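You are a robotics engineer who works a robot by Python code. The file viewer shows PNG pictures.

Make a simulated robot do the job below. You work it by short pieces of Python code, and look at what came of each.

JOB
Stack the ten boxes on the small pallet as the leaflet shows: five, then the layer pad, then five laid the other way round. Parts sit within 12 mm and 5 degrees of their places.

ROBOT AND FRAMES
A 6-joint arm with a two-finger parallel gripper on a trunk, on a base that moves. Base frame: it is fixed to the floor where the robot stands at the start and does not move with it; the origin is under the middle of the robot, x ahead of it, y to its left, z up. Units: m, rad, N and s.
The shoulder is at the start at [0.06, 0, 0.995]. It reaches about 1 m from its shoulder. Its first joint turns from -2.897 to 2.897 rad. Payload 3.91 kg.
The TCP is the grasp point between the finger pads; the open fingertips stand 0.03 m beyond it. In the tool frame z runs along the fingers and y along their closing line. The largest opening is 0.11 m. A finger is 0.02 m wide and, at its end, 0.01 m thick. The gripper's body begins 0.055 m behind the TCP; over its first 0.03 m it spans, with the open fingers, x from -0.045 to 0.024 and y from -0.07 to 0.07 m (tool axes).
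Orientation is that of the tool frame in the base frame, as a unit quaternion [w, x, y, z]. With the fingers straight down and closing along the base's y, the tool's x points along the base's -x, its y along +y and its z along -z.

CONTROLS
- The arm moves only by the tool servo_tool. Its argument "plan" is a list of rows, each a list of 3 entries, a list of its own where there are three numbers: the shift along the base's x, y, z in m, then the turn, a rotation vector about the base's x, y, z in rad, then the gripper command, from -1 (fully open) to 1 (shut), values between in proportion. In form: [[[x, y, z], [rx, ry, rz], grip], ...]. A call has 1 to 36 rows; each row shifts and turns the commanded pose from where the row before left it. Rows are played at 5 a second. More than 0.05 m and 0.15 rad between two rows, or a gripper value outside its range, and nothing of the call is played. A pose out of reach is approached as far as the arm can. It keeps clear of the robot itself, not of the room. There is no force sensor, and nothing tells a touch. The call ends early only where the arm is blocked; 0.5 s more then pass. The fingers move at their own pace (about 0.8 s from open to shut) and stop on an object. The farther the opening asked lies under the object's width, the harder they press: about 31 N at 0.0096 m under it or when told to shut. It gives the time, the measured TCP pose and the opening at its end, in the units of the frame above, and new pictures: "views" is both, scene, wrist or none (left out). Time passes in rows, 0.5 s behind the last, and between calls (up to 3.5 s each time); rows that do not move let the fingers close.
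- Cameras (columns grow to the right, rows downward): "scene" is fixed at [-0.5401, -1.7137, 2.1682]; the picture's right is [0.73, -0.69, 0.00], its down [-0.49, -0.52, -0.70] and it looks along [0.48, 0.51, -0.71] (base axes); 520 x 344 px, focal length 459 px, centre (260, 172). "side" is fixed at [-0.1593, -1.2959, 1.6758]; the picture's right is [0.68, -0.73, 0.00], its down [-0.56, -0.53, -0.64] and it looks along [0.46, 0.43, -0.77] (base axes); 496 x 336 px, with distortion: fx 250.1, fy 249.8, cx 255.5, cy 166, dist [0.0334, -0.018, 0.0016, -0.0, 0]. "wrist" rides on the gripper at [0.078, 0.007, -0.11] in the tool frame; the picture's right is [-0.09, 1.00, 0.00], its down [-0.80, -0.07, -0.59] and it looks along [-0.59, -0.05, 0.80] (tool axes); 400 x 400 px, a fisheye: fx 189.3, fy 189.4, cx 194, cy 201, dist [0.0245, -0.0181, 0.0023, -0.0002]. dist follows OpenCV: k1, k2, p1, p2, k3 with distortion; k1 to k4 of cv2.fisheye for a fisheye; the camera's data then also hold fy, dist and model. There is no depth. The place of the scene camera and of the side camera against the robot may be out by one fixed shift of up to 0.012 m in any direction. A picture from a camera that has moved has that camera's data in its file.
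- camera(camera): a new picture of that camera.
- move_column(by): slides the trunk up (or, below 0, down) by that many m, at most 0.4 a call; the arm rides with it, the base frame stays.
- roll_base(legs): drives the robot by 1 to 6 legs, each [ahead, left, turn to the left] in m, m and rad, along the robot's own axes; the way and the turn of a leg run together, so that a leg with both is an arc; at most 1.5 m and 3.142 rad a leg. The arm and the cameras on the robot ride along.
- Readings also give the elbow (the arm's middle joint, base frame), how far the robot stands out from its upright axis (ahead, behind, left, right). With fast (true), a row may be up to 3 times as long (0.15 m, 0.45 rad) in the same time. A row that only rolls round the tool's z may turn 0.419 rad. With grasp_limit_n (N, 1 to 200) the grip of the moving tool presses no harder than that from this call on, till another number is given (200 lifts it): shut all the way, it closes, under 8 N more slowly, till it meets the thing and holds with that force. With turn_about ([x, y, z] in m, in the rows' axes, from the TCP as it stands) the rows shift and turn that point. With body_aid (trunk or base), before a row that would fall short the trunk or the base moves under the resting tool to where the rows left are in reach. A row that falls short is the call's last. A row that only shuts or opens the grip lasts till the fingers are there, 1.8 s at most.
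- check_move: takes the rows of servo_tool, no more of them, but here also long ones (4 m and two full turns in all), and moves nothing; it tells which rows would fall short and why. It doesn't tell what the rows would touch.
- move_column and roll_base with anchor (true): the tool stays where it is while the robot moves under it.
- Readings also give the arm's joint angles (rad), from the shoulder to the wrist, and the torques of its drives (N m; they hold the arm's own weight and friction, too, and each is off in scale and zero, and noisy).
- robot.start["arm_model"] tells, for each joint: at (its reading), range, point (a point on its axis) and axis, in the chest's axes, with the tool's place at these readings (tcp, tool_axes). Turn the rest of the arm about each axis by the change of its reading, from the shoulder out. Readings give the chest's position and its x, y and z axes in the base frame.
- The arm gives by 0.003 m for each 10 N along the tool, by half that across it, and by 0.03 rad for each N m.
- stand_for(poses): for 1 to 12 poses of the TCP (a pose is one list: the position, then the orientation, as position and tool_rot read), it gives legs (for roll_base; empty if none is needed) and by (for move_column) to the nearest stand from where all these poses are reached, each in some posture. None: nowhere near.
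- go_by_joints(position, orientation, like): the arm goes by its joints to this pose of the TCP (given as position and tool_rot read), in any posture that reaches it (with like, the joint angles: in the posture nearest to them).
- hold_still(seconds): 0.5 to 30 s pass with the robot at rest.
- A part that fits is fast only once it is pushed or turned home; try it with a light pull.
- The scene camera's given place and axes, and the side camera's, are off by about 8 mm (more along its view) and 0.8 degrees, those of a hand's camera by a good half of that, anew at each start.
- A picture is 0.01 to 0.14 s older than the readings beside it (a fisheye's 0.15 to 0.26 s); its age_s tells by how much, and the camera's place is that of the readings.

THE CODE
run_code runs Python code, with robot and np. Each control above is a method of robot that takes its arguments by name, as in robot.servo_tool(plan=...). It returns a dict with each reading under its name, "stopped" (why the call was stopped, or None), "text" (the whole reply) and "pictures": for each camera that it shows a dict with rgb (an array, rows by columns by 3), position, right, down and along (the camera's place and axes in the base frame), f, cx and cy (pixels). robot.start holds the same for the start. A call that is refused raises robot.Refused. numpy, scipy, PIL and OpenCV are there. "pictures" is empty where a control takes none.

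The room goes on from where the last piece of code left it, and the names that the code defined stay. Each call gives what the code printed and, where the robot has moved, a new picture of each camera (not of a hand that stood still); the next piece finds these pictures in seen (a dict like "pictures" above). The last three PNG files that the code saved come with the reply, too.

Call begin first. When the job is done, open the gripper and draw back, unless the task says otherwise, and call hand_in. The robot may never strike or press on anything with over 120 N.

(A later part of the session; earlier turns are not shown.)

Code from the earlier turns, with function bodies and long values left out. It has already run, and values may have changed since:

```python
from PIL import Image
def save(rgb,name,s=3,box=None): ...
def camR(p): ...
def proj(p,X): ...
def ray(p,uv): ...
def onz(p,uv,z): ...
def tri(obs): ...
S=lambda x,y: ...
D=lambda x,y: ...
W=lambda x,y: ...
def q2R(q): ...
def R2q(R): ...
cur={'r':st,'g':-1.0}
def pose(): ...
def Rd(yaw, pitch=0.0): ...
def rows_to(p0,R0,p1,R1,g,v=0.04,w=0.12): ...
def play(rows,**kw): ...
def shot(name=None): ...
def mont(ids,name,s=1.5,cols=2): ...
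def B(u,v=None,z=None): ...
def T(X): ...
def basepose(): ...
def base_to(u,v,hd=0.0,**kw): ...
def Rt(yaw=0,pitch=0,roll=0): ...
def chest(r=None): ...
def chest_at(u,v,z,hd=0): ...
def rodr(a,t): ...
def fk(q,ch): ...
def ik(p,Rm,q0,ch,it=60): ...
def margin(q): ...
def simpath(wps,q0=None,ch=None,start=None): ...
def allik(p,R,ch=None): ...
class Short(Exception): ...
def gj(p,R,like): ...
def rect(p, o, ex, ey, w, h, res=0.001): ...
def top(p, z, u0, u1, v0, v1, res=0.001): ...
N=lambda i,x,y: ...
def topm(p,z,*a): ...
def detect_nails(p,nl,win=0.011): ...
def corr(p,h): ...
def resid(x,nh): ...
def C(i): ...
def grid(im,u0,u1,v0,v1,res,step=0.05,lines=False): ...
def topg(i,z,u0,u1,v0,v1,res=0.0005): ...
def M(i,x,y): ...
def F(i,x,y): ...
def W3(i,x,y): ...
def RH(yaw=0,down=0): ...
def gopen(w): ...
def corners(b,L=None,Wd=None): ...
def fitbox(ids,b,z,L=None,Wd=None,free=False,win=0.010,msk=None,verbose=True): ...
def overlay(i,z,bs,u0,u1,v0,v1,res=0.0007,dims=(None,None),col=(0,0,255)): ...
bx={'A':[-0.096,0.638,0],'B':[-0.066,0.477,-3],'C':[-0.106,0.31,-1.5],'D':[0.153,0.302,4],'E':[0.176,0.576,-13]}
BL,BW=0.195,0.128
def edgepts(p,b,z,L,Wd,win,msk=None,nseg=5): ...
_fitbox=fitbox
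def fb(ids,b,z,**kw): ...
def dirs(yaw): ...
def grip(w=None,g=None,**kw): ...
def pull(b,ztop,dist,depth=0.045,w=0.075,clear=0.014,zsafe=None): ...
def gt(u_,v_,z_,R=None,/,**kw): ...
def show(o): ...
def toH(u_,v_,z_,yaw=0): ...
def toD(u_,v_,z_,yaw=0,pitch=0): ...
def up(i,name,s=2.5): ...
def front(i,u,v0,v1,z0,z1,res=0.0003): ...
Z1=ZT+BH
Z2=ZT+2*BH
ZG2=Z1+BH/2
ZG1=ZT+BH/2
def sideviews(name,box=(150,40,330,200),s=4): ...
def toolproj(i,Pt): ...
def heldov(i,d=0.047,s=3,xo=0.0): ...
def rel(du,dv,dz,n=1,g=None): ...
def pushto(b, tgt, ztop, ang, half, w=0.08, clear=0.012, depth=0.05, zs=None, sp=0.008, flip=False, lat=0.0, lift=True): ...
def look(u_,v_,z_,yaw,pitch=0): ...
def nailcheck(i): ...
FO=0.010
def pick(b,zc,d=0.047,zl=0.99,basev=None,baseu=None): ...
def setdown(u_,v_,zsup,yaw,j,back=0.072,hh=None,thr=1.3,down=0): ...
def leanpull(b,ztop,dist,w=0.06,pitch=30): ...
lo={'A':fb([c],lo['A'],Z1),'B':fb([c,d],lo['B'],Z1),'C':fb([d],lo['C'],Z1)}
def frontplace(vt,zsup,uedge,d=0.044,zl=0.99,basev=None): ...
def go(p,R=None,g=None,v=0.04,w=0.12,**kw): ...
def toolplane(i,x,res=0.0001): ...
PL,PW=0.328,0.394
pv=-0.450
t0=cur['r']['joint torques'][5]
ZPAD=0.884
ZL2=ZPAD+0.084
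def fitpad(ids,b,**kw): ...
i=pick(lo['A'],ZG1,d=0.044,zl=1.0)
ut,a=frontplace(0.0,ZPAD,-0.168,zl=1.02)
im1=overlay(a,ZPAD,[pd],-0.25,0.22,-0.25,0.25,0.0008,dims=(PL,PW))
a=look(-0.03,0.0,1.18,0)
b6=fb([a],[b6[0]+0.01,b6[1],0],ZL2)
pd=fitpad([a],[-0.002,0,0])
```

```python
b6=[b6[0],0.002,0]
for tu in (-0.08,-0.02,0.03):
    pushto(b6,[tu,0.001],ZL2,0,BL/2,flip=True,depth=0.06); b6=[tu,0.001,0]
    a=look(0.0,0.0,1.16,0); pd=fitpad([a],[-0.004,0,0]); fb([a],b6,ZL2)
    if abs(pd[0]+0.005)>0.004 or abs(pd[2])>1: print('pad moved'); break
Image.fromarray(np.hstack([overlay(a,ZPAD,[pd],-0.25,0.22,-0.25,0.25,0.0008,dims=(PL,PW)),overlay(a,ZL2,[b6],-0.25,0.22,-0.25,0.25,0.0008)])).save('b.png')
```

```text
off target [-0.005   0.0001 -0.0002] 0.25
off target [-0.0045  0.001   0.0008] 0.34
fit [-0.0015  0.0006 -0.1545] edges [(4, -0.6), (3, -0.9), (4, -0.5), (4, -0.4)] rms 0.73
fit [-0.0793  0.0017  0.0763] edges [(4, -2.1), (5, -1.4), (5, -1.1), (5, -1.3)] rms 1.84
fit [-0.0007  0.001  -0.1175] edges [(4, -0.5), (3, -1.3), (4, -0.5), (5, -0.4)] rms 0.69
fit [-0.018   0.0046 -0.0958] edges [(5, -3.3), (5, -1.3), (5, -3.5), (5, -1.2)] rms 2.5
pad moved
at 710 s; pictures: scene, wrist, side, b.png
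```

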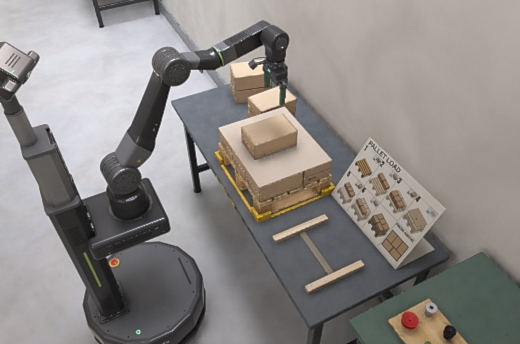

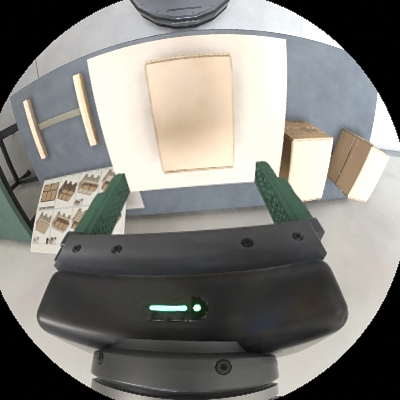

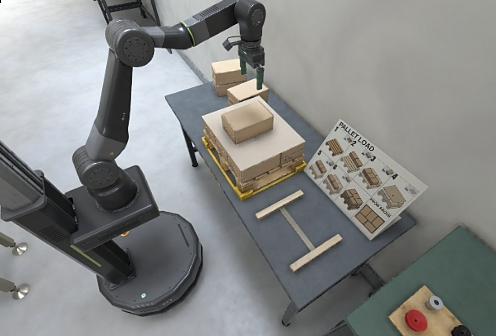

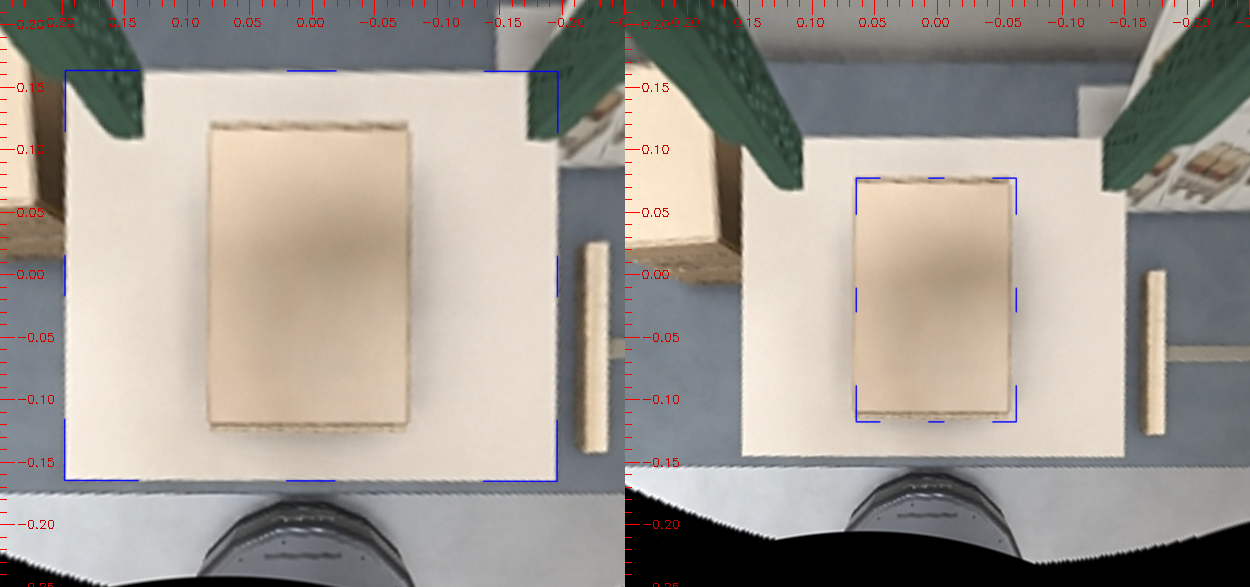

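```python
base_to(-0.60,0.0)
gt(-0.05,0.0,1.10,Rt(0,0))
b6=[-0.018,0.004,0]
pushto(b6,[0.025,0.004],ZL2,0,BL/2,flip=True,depth=0.06); b6=[0.025,0.004,0]
a=look(0.0,0.0,1.16,0); pd=fitpad([a],[0,0,0])
assert pd[0]<0.004
pushto(b6,[0.0645,0.004],ZL2,0,BL/2,flip=True,depth=0.06); b6=[0.0645,0.004,0]
a=look(0.03,0.0,1.16,0); pd=fitpad([a],[0,0,0])
c=look(0.10,0.0,1.12,0); b6=fb([c],b6,ZL2)
Image.fromarray(np.hstack([overlay(a,ZPAD,[pd],-0.25,0.22,-0.25,0.25,0.0008,dims=(PL,PW)),overlay(c,ZL2,[b6],-0.055,0.18,-0.125,0.125,0.0004)[:588]])).save('b.png')
```

```text
base [-0.603  0.002 -0.64 ] tcp [ 0.0809 -0.011   1.1579]
fit [ 0.      0.0017 -0.0941] edges [(4, -0.7), (2, -1.4), (4, -0.6), (5, -0.3)] rms 0.78
off target [-0.0015  0.0011  0.0037] 0.58
fit [ 0.0004  0.0009 -0.1409] edges [(4, -0.4), (2, -0.9), (4, -0.3), (5, -0.3)] rms 0.47
fit [0.0651 0.0094 0.1338] edges [(5, -2.8), (5, -0.8), (5, -3.0), (5, -1.0)] rms 1.87
at 740 s; pictures: scene, wrist, side, b.png
```

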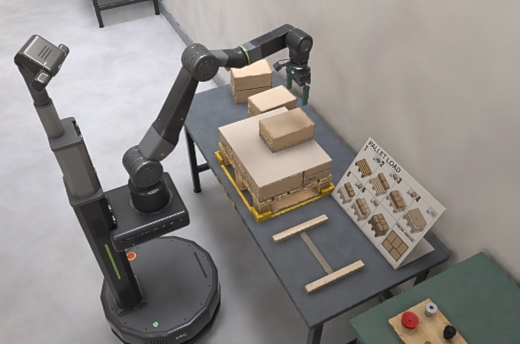

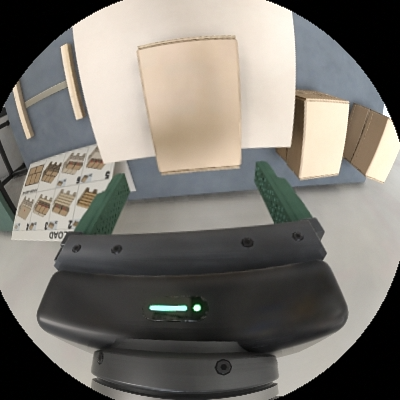

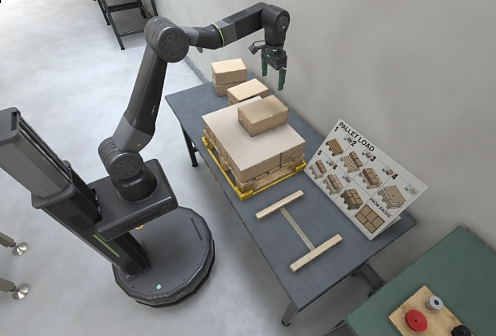

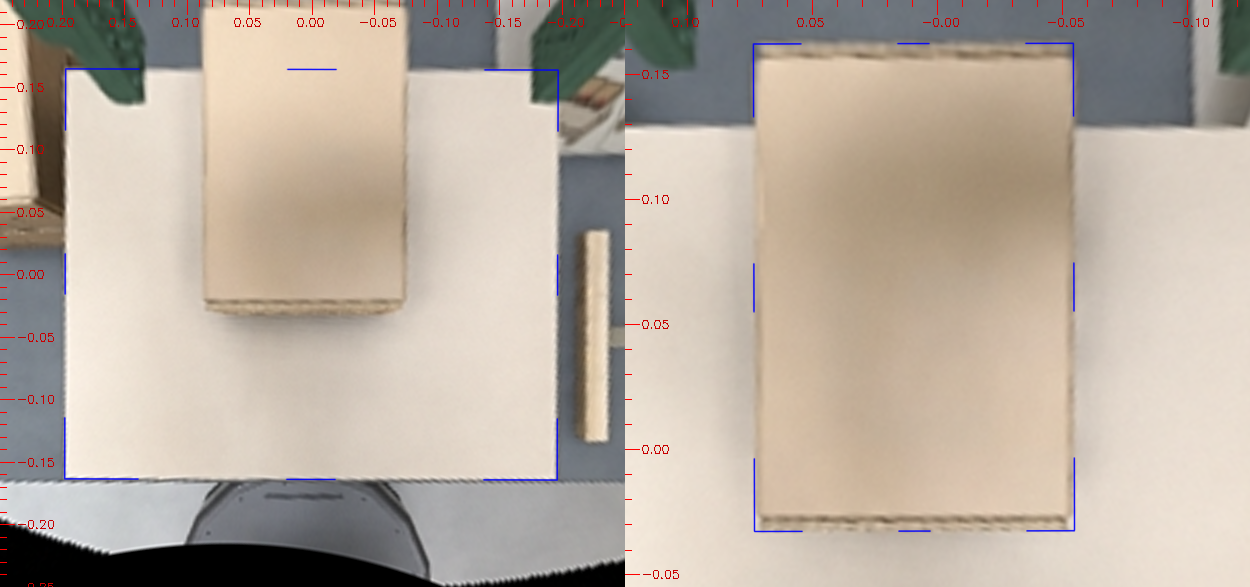

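```python
gt(0.05,0.09,1.06,Rt(45,0))
print(pushto([0.065,0.009],[0.065,0.0],ZL2,-90,BW/2,w=0.10,depth=0.06))
gt(0.05,0.09,1.08,Rt(45,0))
c=look(0.10,0.0,1.12,0); b6=fb([c],[0.065,0,0],ZL2)
a=look(0.03,0.0,1.16,0); pd=fitpad([a],[0,0,0])
gt(-0.03,0.0,1.12,Rt(0,0))
base_to(-0.53,0.40)
gt(0.1,0.40,1.08,Rt(0,0))
d=look(0.16,0.31,1.06,0); e_=look(0.17,0.57,1.06,0)
bx['D']=fb([d],bx['D'],Z2); bx['E']=fb([e_],bx['E'],Z2)
Image.fromarray(np.hstack([overlay(c,ZL2,[b6],-0.1,0.3,-0.15,0.15,0.0008),overlay(d,Z2,[bx['D'],bx['E']],-0.1,0.3,0.15,0.7,0.0008)])).save('b.png')
```

```text
[0.0654 0.0752 0.9384]
fit [ 0.0637  0.001  -0.3466] edges [(5, -2.5), (5, -1.2), (5, -0.5), (5, -1.1)] rms 1.69
fit [ 0.0005  0.0017 -0.211 ] edges [(4, -0.2), (2, -1.2), (5, -0.2), (5, -0.3)] rms 0.57
base [-0.531  0.39  -0.296] tcp [0.0397 0.3884 1.1192]
fit [0.1543 0.303  4.027 ] edges [(5, 0.0), (5, -0.8), (5, 0.0), (5, -0.5)] rms 0.43
fit [  0.1752   0.5765 -13.6147] edges [(5, -0.0), (5, -1.0), (5, -0.0), (5, -0.7)] rms 0.61
at 769 s; pictures: scene, wrist, side, b.png
```

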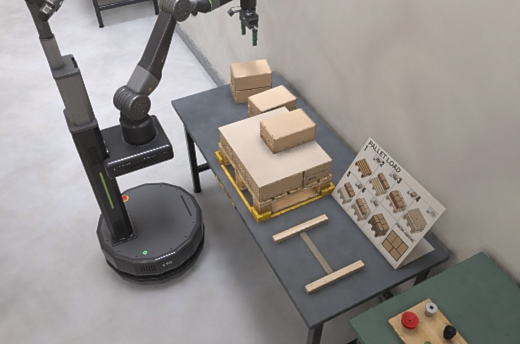

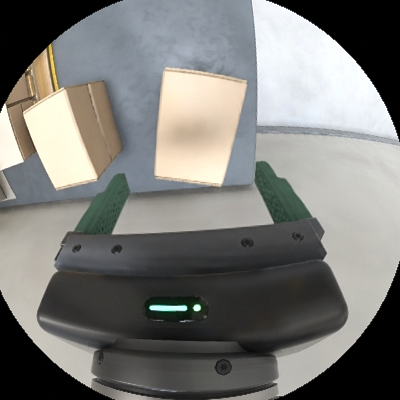

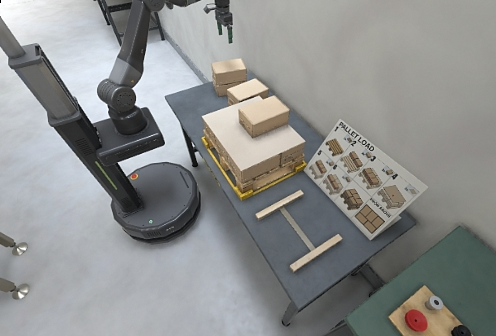

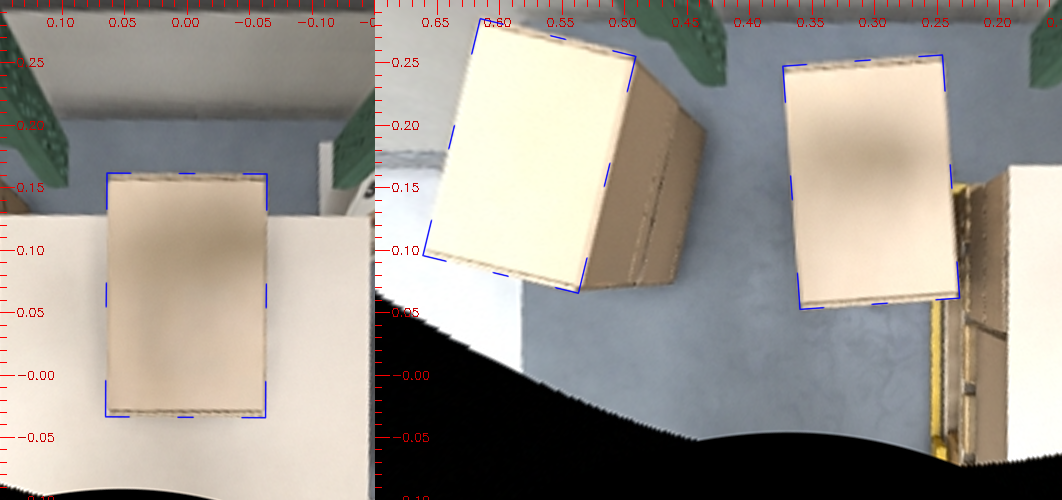

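```python
gt(0.10,0.45,1.02,Rt(0,0))
base_to(-0.48,0.38)
gt(0.2,0.5,0.98,Rt(0,0))
pull(bx['E'],Z2,0.060)
D_=bx['D']; rear=np.array(D_[:2])+dirs(D_[2])[0]*BL/2
gt(rear[0]+0.028,rear[1],0.94,Rt(0,0),g=gopen(0.075)); gt(rear[0]+0.028,rear[1],Z2-0.015,v=0.02)
gt(rear[0]+0.01-0.060,rear[1],Z2-0.015,v=0.008); gt(rear[0]+0.018-0.060,rear[1],Z2-0.015); gt(rear[0]+0.018-0.060,rear[1],0.96)
d=look(0.13,0.31,1.06,0); e_=look(0.14,0.58,1.06,0)
tD=fb([d],[0.095,0.306,1],Z2,win=0.014); tE=fb([e_],[0.1169,0.5906,-13.6],Z2)
Image.fromarray(np.vstack([np.hstack([overlay(d,Z2,[tD],-0.05,0.3,0.15,0.45,0.0007),topg(d,Z1,-0.05,0.3,0.15,0.45,0.0007)]),np.hstack([overlay(e_,Z2,[tE],-0.05,0.3,0.43,0.73,0.0007),topg(e_,Z1,-0.05,0.3,0.43,0.73,0.0007)])])).save('b.png')
```

```text
base [-0.479  0.381 -0.411] tcp [0.1518 0.4421 1.0212]
fit [0.0955 0.3068 0.2339] edges [(5, -0.3), (5, -1.0), (5, 0.0), (5, -0.8)] rms 0.84
fit [  0.1168   0.591  -13.9376] edges [(5, -0.2), (5, -0.8), (5, -0.3), (5, -0.8)] rms 0.64
at 793 s; pictures: scene, wrist, side, b.png
```

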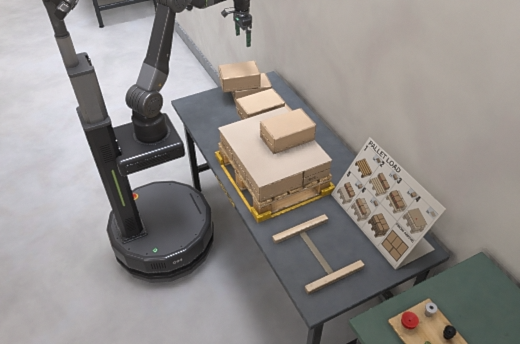

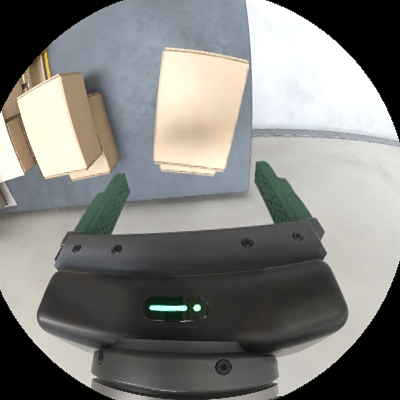

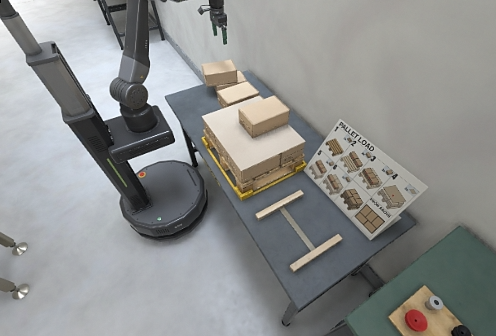

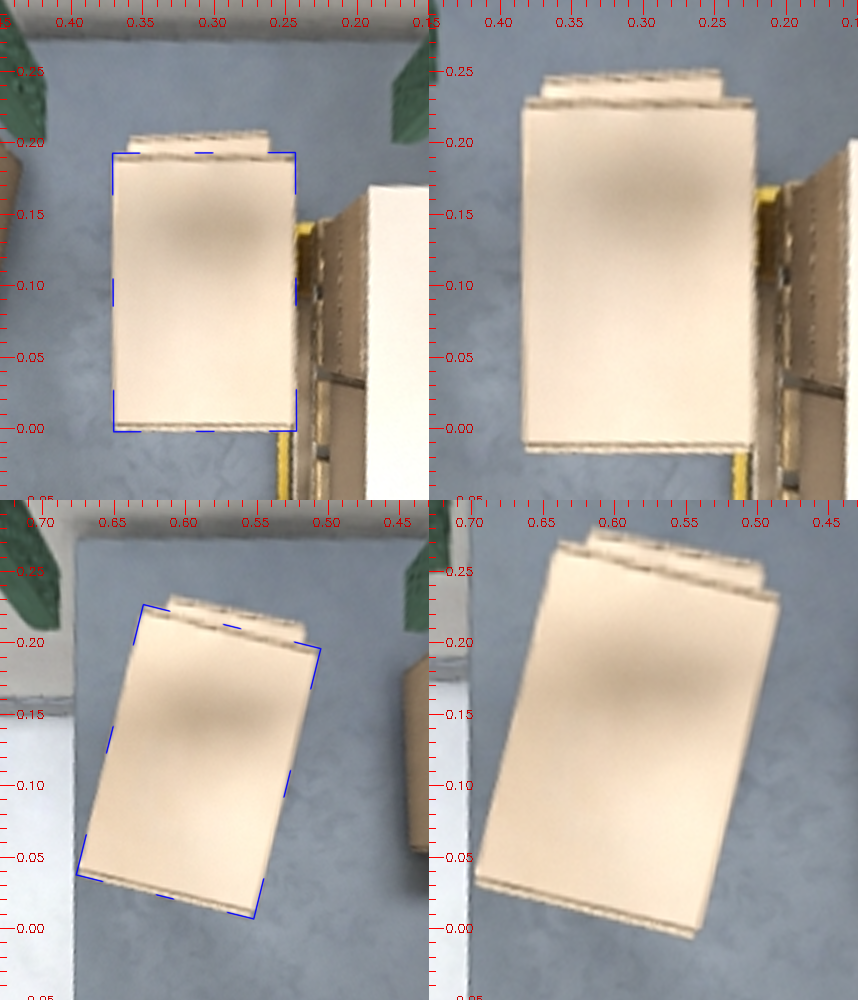

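```python
def pickfar(b,zc,bv,d=0.044,zl=1.05):
    p=T(pose()[0]); bu,bv0,_=basepose(); gt(bu+0.52,bv0,max(1.10,p[2]),Rt(0,0),g=-1)
    base_to(-0.92,bv); toH(-0.33,bv+0.08,1.06,b[2]); base_to(-0.72,bv)
    return pick(b,zc,d=d,zl=zl)
i=pickfar(tE,ZG2,0.55)
gt(-0.08,0.62,1.05,RH(0),v=0.02,w=0.06)
base_to(-0.90,0.55)
ut,a=frontplace(-0.140,ZPAD,-0.1645,zl=1.05)
Image.fromarray(np.hstack([heldov(i,0.044),heldov(a,0.044)])).save('a.png')
```

```text
base [-0.915  0.55  -0.754] tcp [-0.3938  0.5508  1.1011]
gj [-0.3293  0.6299  1.06  ] [-0.497, 0.527, 0.0, 1.855, 0.892, -1.03, 1.004]
base [-0.721  0.551  0.391] tcp [-0.135   0.6377  1.0602]
picked: w 0.0839 torque -0.88 -3.14
base [-0.9    0.553 -0.01 ] tcp [-0.2561  0.6188  1.0509]
base [-0.902 -0.231 -0.468] tcp [-0.2516 -0.1522  1.0519]
at 829 s; pictures: scene, wrist, side, a.png
```

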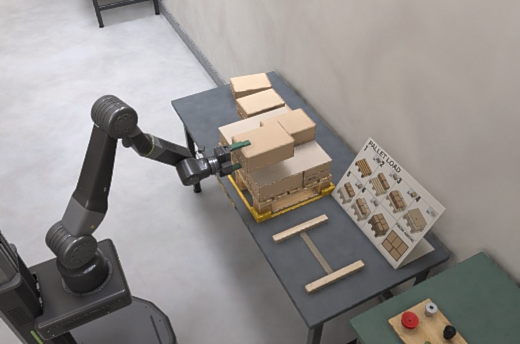

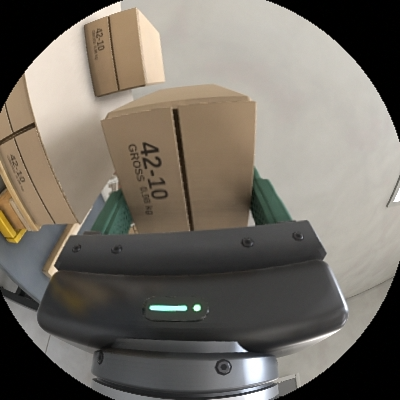

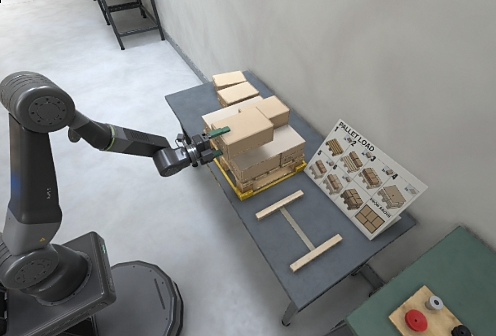

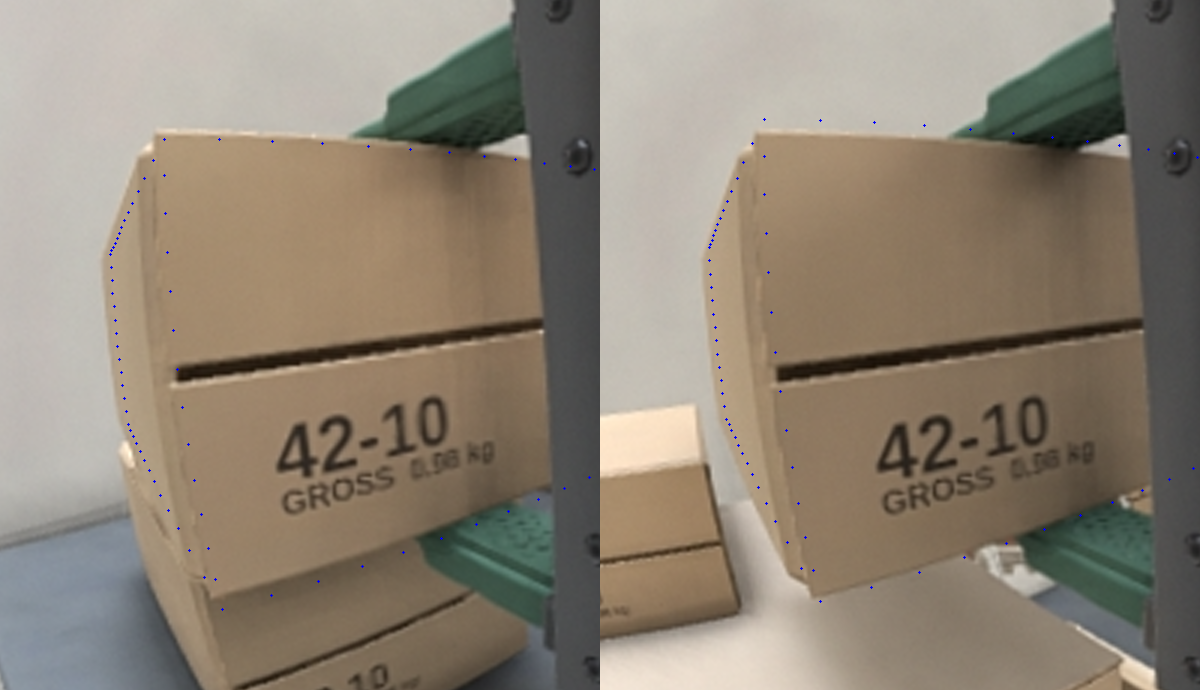

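```python
gt(ut,-0.141,1.01,RH(0),v=0.02)
p=setdown(ut,-0.141,ZPAD,0,5)
gt(-0.31,-0.141,1.08,RH(0))
toD(-0.33,-0.15,1.12,0)
base_to(-0.66,-0.13)
a=look(-0.08,-0.135,1.14,0)
b7=fb([a],[-0.117,-0.139,0],ZL2)
im1=overlay(a,ZL2,[b6,b7],-0.25,0.2,-0.25,0.1,0.0007)
assert abs(b7[1]+0.139)<0.005 and abs(b7[2])<2
pushto(b7,[-0.03,b7[1]],ZL2,0,BL/2,flip=True,depth=0.06)
a=look(0.0,-0.135,1.14,0); b7=fb([a],[-0.03,b7[1],0],ZL2)
Image.fromarray(np.hstack([im1,overlay(a,ZL2,[b6,b7],-0.25,0.2,-0.25,0.1,0.0007),overlay(a,ZPAD,[pd],-0.25,0.2,-0.1,0.25,0.0007,dims=(PL,PW))])).save('b.png')
```

```text
set [(np.float64(0.9299), -0.06), (np.float64(0.9267), 0.04), (np.float64(0.9262), 0.45), (np.float64(0.9259), 1.4)] [-0.2004 -0.1391  0.9259]
gj [-0.3297 -0.1497  1.1202] [-0.288, 0.475, 0.0, 1.162, -0.002, 1.504, 0.284]
base [-0.65  -0.128 -0.296] tcp [-0.087  -0.049   1.1194]
fit [-0.1163 -0.1365  0.4872] edges [(5, -1.3), (5, -1.5), (5, -1.9), (5, -1.3)] rms 1.59
fit [-0.0295 -0.1361  0.0142] edges [(5, -1.2), (5, -1.5), (5, -1.0), (5, -1.5)] rms 1.6
at 863 s; pictures: scene, wrist, side, b.png
```

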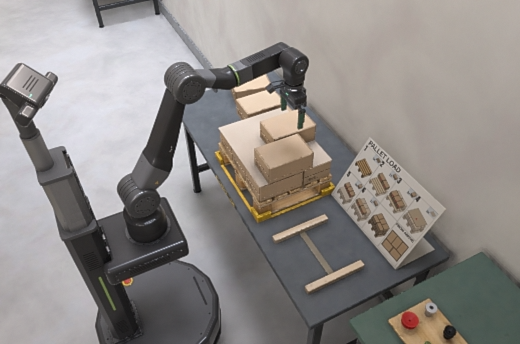

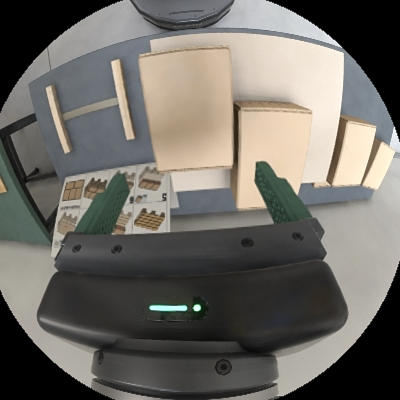

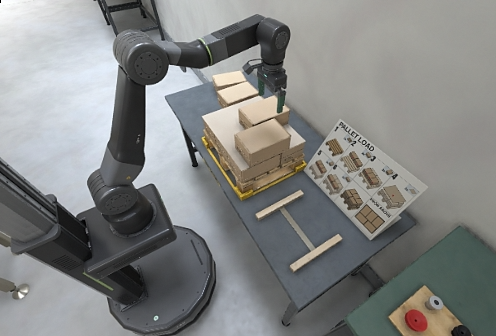

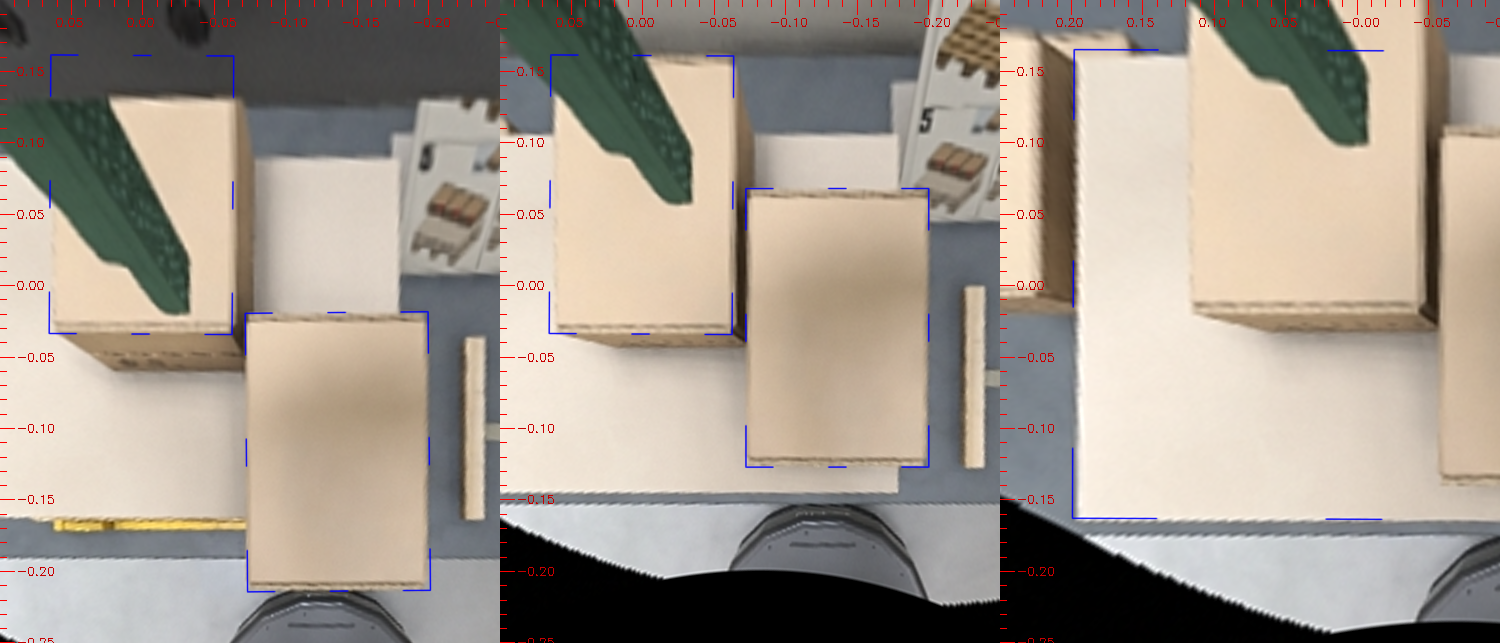

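```python
pushto(b7,[0.0645,b7[1]],ZL2,0,BL/2,flip=True,depth=0.06)
gt(0.0,-0.13,1.08,Rt(0,0)); base_to(-0.60,-0.13)
a=look(0.10,-0.135,1.12,0); b7=fb([a],[0.0645,b7[1],0],ZL2)
if b7[1]<-0.1335:
    gt(0.05,-0.22,1.06,Rt(-45,0))
    print(pushto([0.065,b7[1]],[0.065,-0.1315],ZL2,90,BW/2,w=0.10,depth=0.06))
    gt(0.05,-0.22,1.08,Rt(-45,0))
    a=look(0.10,-0.135,1.12,0); b7=fb([a],[0.0645,-0.132,0],ZL2)
Image.fromarray(overlay(a,ZL2,[b6,b7],-0.1,0.2,-0.25,0.1,0.0005)).save('b.png')
i=pickfar(tD,ZG2,0.30)
base_to(-0.90,0.30)
ut,a=frontplace(0.139,ZPAD,-0.1645,zl=1.05)
Image.fromarray(np.hstack([heldov(i,0.044),heldov(a,0.044)])).save('a.png')
```

```text
base [-0.603 -0.134 -0.353] tcp [ 0.0514 -0.1332  1.0799]
fit [ 0.0643 -0.1357  0.1792] edges [(5, -0.8), (5, -1.3), (5, -0.7), (5, -1.2)] rms 1.08
[ 0.0641 -0.208   0.9395]
fit [ 0.0652 -0.131   0.1812] edges [(5, -0.9), (5, -1.5), (5, -0.9), (5, -1.5)] rms 1.43
base [-0.93   0.296 -0.869] tcp [-0.4059  0.2837  1.1197]
gj [-0.3297  0.3795  1.0607] [-0.44, 0.525, 0.0, 1.925, 0.532, -0.949, 1.244]
base [-0.715  0.297  0.048] tcp [-0.1223  0.393   1.0616]
off target [-0.0045 -0.0031 -0.0027] 0.28
picked: w 0.0836 torque -1.0 -3.31
base [-0.902  0.299  0.162] tcp [-0.1722  0.3084  1.0498]
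base [-0.898  0.062  0.277] tcp [-0.2474  0.1417  1.0488]
at 926 s; pictures: scene, wrist, side, b.png, a.png
```

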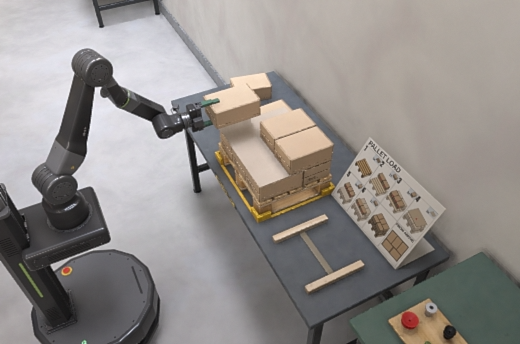

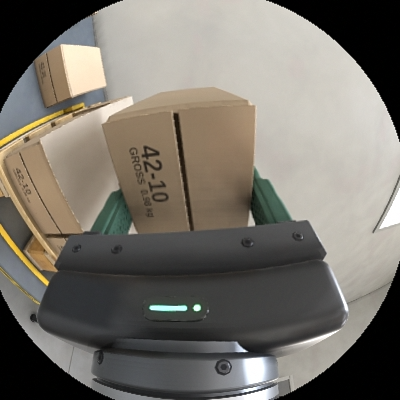

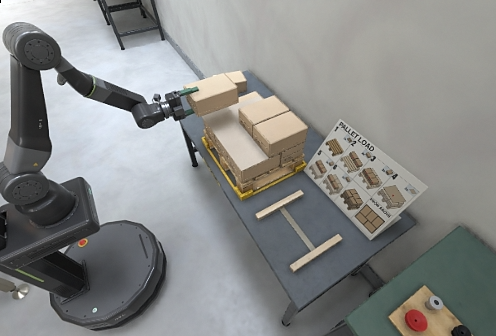

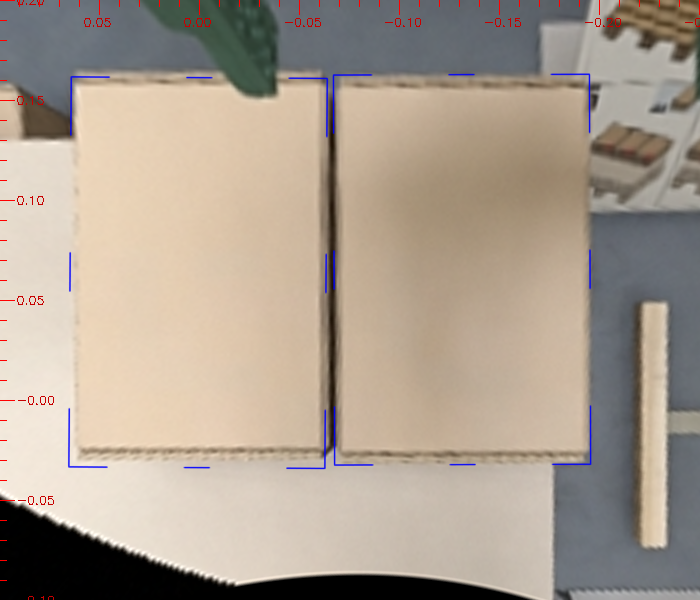

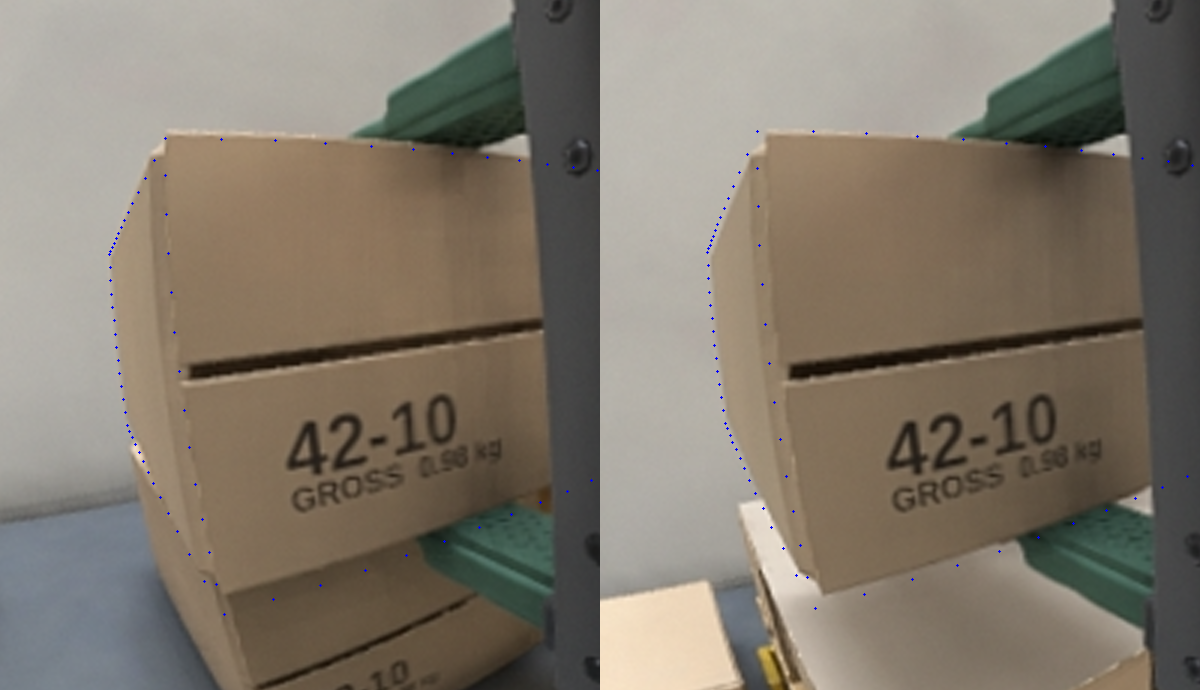

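```python
gt(ut,0.138,1.01,RH(0),v=0.02)
p=setdown(ut,0.138,ZPAD,0,5)
gt(-0.31,0.138,1.08,RH(0))
toD(-0.33,0.13,1.12,0)
base_to(-0.66,0.13)
a=look(-0.08,0.135,1.14,0)
b8=fb([a],[-0.117,0.139,0],ZL2)
assert abs(b8[1]-0.139)<0.005 and abs(b8[2])<2
pushto(b8,[-0.03,b8[1]],ZL2,0,BL/2,flip=True,depth=0.06)
a=look(0.0,0.135,1.14,0); b8=fb([a],[-0.03,b8[1],0],ZL2)
assert abs(b8[1]-0.139)<0.006 and abs(b8[2])<2
pushto(b8,[0.0645,b8[1]],ZL2,0,BL/2,flip=True,depth=0.06)
gt(0.0,0.13,1.08,Rt(0,0)); base_to(-0.60,0.13)
a=look(0.10,0.135,1.12,0); b8=fb([a],[0.0645,b8[1],0],ZL2)
if b8[1]>0.1335:
    gt(0.05,0.22,1.06,Rt(45,0))
    print(pushto([0.065,b8[1]],[0.065,0.1315],ZL2,-90,BW/2,w=0.10,depth=0.06))
    gt(0.05,0.22,1.08,Rt(45,0))
    a=look(0.10,0.135,1.12,0); b8=fb([a],[0.0645,0.132,0],ZL2)
c=look(0.03,0.02,1.17,0); pd=fitpad([c],[0,0,0])
Image.fromarray(np.hstack([overlay(c,ZL2,[b6,b7,b8],-0.22,0.2,-0.25,0.25,0.0007),overlay(c,ZPAD,[[0,0,0]],-0.22,0.2,-0.25,0.25,0.0007,dims=(PL,PW))])).save('b.png')
```

```text
set [(np.float64(0.9294), 0.16), (np.float64(0.9267), 0.11), (np.float64(0.9251), 0.58), (np.float64(0.9249), 1.42)] [-0.2009  0.1385  0.9249]
gj [-0.3299  0.1309  1.1195] [-0.26, 0.48, 0.0, 1.155, 0.002, 1.504, 0.26]
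base [-0.655  0.13  -0.239] tcp [-0.0849  0.1972  1.1197]
fit [-0.1166  0.136  -0.6334] edges [(5, -2.2), (5, -0.9), (5, -0.8), (5, -1.1)] rms 1.32
off target [-0.004   0.0017  0.0001] 0.2
fit [-0.0292  0.1373 -0.3632] edges [(5, -0.8), (5, -1.2), (5, -0.7), (5, -1.0)] rms 1.22
base [-0.602  0.126  0.22 ] tcp [0.0544 0.1308 1.0808]
fit [ 0.0657  0.137  -0.1035] edges [(5, -0.0), (5, -1.0), (5, -0.5), (5, -1.0)] rms 0.87
[0.0651 0.207  0.9393]
fit [0.0674 0.1328 0.0393] edges [(5, -0.7), (5, -0.8), (5, -0.5), (5, -0.7)] rms 0.72
fit [ 0.0014  0.0007 -0.1519] edges [(2, -0.5), (0, None), (2, -0.5), (5, -0.0)] rms 0.39
at 992 s; pictures: scene, wrist, side, b.png
```

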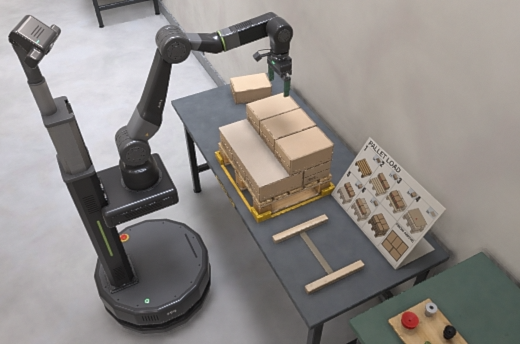

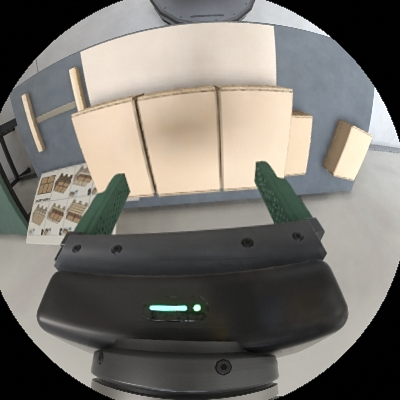

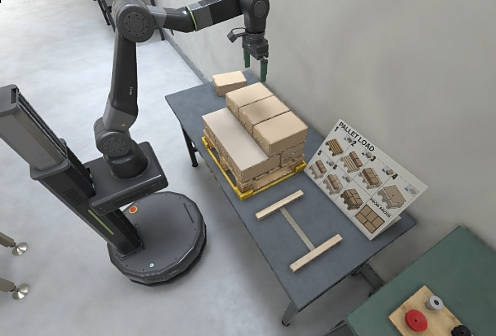

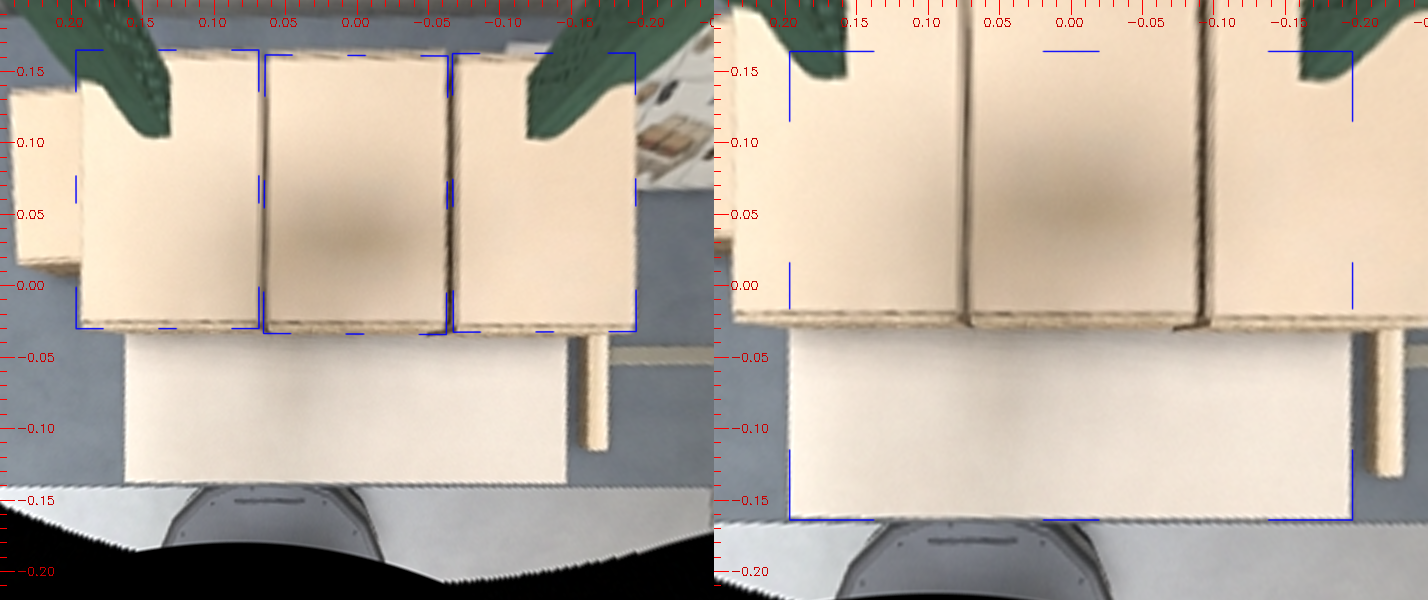

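```python
gt(-0.02,0.15,1.12,Rt(0,0))
base_to(-0.48,0.40)
gt(0.10,0.42,1.08,Rt(0,0))
d=look(0.16,0.33,1.06,0); e_=look(0.17,0.57,1.02,0)
lD=fb([d],[0.153,0.302,2.5],Z1); lE=fb([e_],[0.174,0.579,-12],Z1)
Image.fromarray(np.hstack([overlay(d,Z1,[lD],-0.05,0.32,0.15,0.45,0.0007),overlay(e_,Z1,[lE],-0.05,0.32,0.43,0.73,0.0007)])).save('b.png')
def steer(b,yaw,dist,w=0.07,zs=0.95,lat=0.0):
    e0,_=dirs(b[2]); rear=np.array(b[:2])+e0*BL/2; e,n=dirs(yaw); R=Rt(yaw,0); z=Z1-0.045+0.03
    extra=abs(np.tan(np.radians(yaw-b[2])))*(w/2+0.012)
    p0=rear+e*(FO+0.010+extra)+n*lat; p1=rear+e*(FO-dist)+n*lat
    gt(*p0,zs,R,g=gopen(w)); gt(*p0,z+0.06,R,v=0.025); gt(*p0,z,R,v=0.015); gt(*p1,z,R,v=0.01); gt(*(p1+e*0.008),z,R); gt(*(p1+e*0.008),zs,R)
    c=rear-e*(dist+BL/2); return [c[0],c[1],yaw]
lE=steer(lE,0,0.16)
e_=look(0.03,0.57,1.02,0); lE=fb([e_],lE,Z1,win=0.016)
Image.fromarray(overlay(e_,Z1,[lE],-0.15,0.25,0.40,0.73,0.0007)).save('a.png')
```

```text
base [-0.481  0.396  0.334] tcp [0.0969 0.4224 1.1207]
fit [0.1502 0.3055 2.2635] edges [(5, -1.0), (5, -1.5), (5, -0.8), (5, -1.3)] rms 1.21
fit [  0.174    0.5782 -12.1478] edges [(5, -0.3), (5, -1.5), (5, -0.3), (5, -1.1)] rms 0.95
off target [-0.0045 -0.0001  0.0019] 0.16
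fit [ 0.0109  0.5585 -0.2566] edges [(5, -0.5), (5, -1.5), (5, -0.3), (5, -1.3)] rms 0.92
at 1017 s; pictures: scene, wrist, side, b.png, a.png
```

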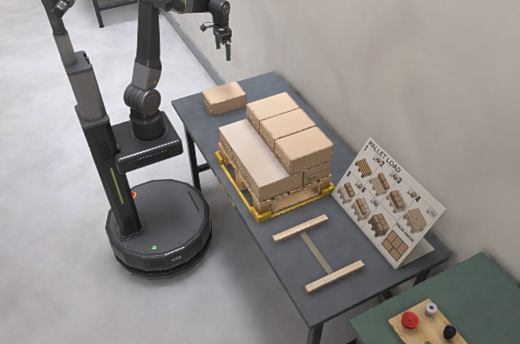

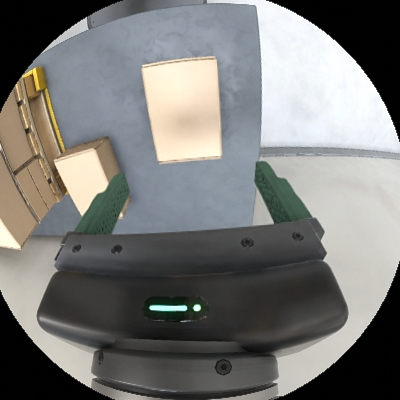

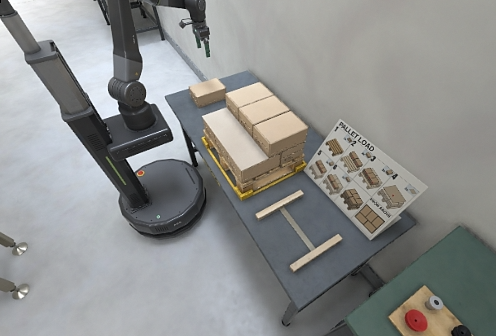

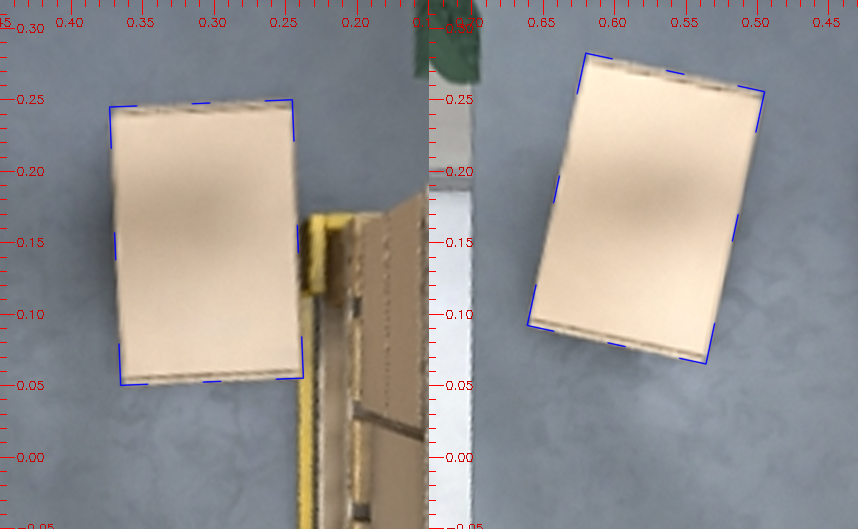

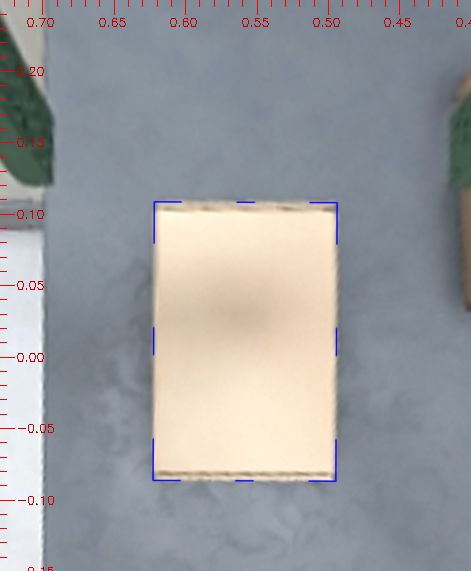

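```python
gt(0.20,0.36,1.03,Rt(0,0))
lD=steer(lD,-10,0.19,w=0.065,zs=1.02,lat=0.004)
d=look(0.0,0.36,1.05,0); lD=fb([d],lD,Z1,win=0.02)
im1=overlay(d,Z1,[lD],-0.3,0.15,0.15,0.70,0.0008)
assert lD[1]>0.33
base_to(-0.64,0.44)
gt(0.0,0.40,1.02,Rt(0,0))
lD=steer(lD,0,0.07,zs=1.0)
d=look(-0.08,0.36,1.04,0); lD=fb([d],lD,Z1,win=0.02)
pushto(lD,[-0.181,lD[1]],Z1,180,BL/2,zs=1.0,w=0.07); lD=[-0.181,lD[1],0]
pushto(lE,[-0.181,lE[1]],Z1,180,BL/2,zs=0.94,w=0.07); lE=[-0.181,lE[1],0]
c=look(-0.13,0.55,1.02,0); d=look(-0.13,0.36,1.04,0)
lE=fb([c],lE,Z1); lD=fb([d],lD,Z1)
Image.fromarray(np.hstack([im1,overlay(d,Z1,[lD,lE],-0.3,0.15,0.15,0.70,0.0008)])).save('a.png')
```

```text
fit [ -0.0379   0.358  -10.4748] edges [(5, -0.5), (5, -1.8), (5, -0.5), (5, -1.3)] rms 1.18
base [-0.641  0.442  0.391] tcp [-0.1597  0.4038  1.0484]
fit [-0.1098  0.3453 -2.2063] edges [(5, -0.7), (5, -1.5), (5, -0.8), (5, -1.2)] rms 1.29
fit [-0.1809  0.5585  0.0695] edges [(5, -0.7), (5, -1.5), (5, -0.5), (5, -1.3)] rms 1.29
fit [-0.1822  0.3429 -0.4842] edges [(5, -1.0), (5, -1.5), (5, -2.5), (5, -1.3)] rms 1.78
at 1083 s; pictures: scene, wrist, side, a.png
```

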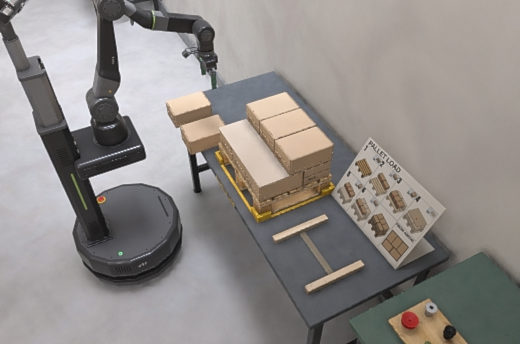

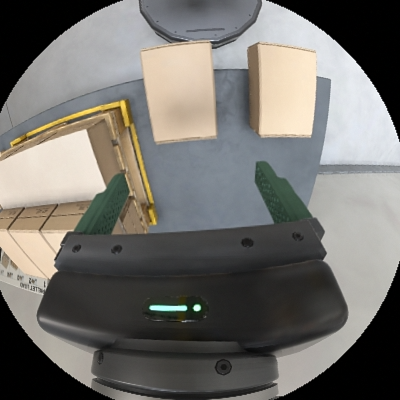

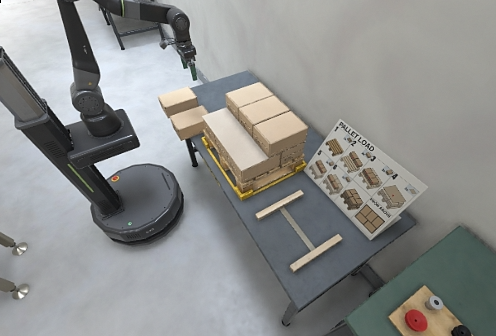

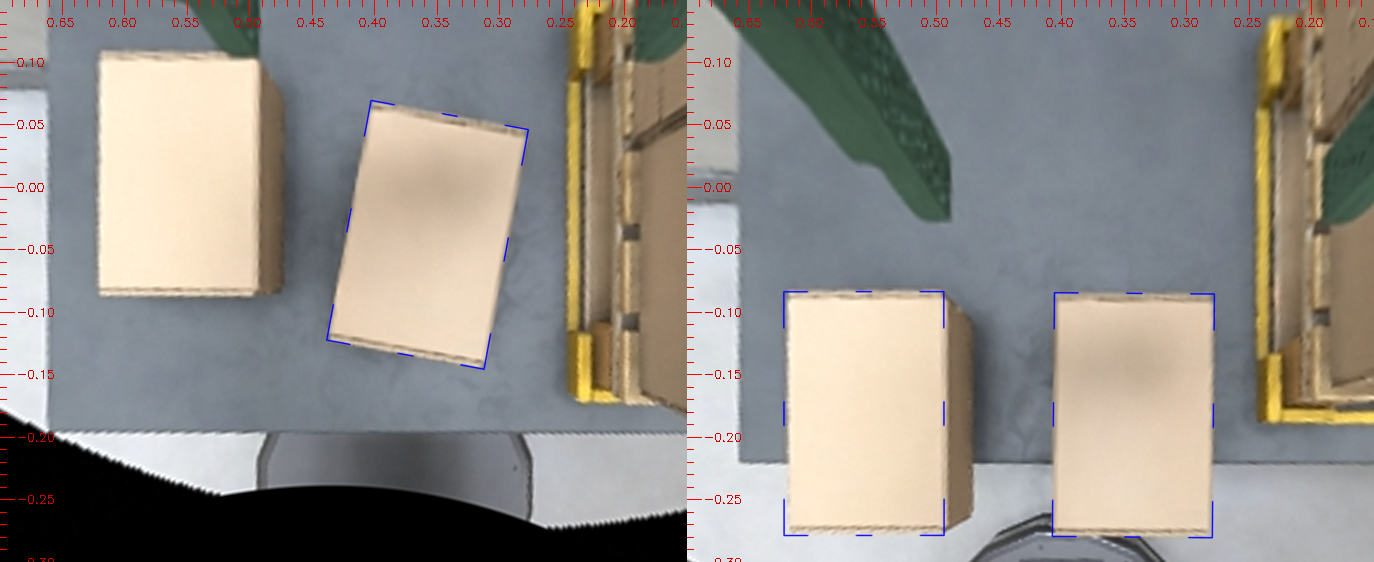

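```python
i=pick(lD,ZG1,d=0.044,zl=1.06)
gt(-0.26,basepose()[1]+0.2,1.06,RH(90),v=0.02,w=0.06)
base_to(-0.92,-0.52); base_to(-0.78,-0.52)
gt(-0.106,-0.2335,1.06,RH(90),v=0.02); gt(-0.106,-0.2335,1.02,RH(90),v=0.02); a=shot()
Image.fromarray(np.hstack([heldov(i,0.044),heldov(a,0.044)])).save('a.png'); print(T(pose()[0]))
```

```text
base [-0.92   0.248  0.506] tcp [-0.4011  0.2439  1.0462]
gj [-0.3345  0.3437  1.0195] [-0.459, 0.634, 0.0, 1.953, 0.539, -1.082, 1.3]
picked: w 0.0841 torque -1.06 -3.32
base [-0.922 -0.53   0.563] tcp [-0.2617 -0.3247  1.0602]
base [-0.784 -0.525  0.793] tcp [-0.1233 -0.3131  1.0585]
[-0.1047 -0.2345  1.0225]
at 1123 s; pictures: scene, wrist, side, a.png
```

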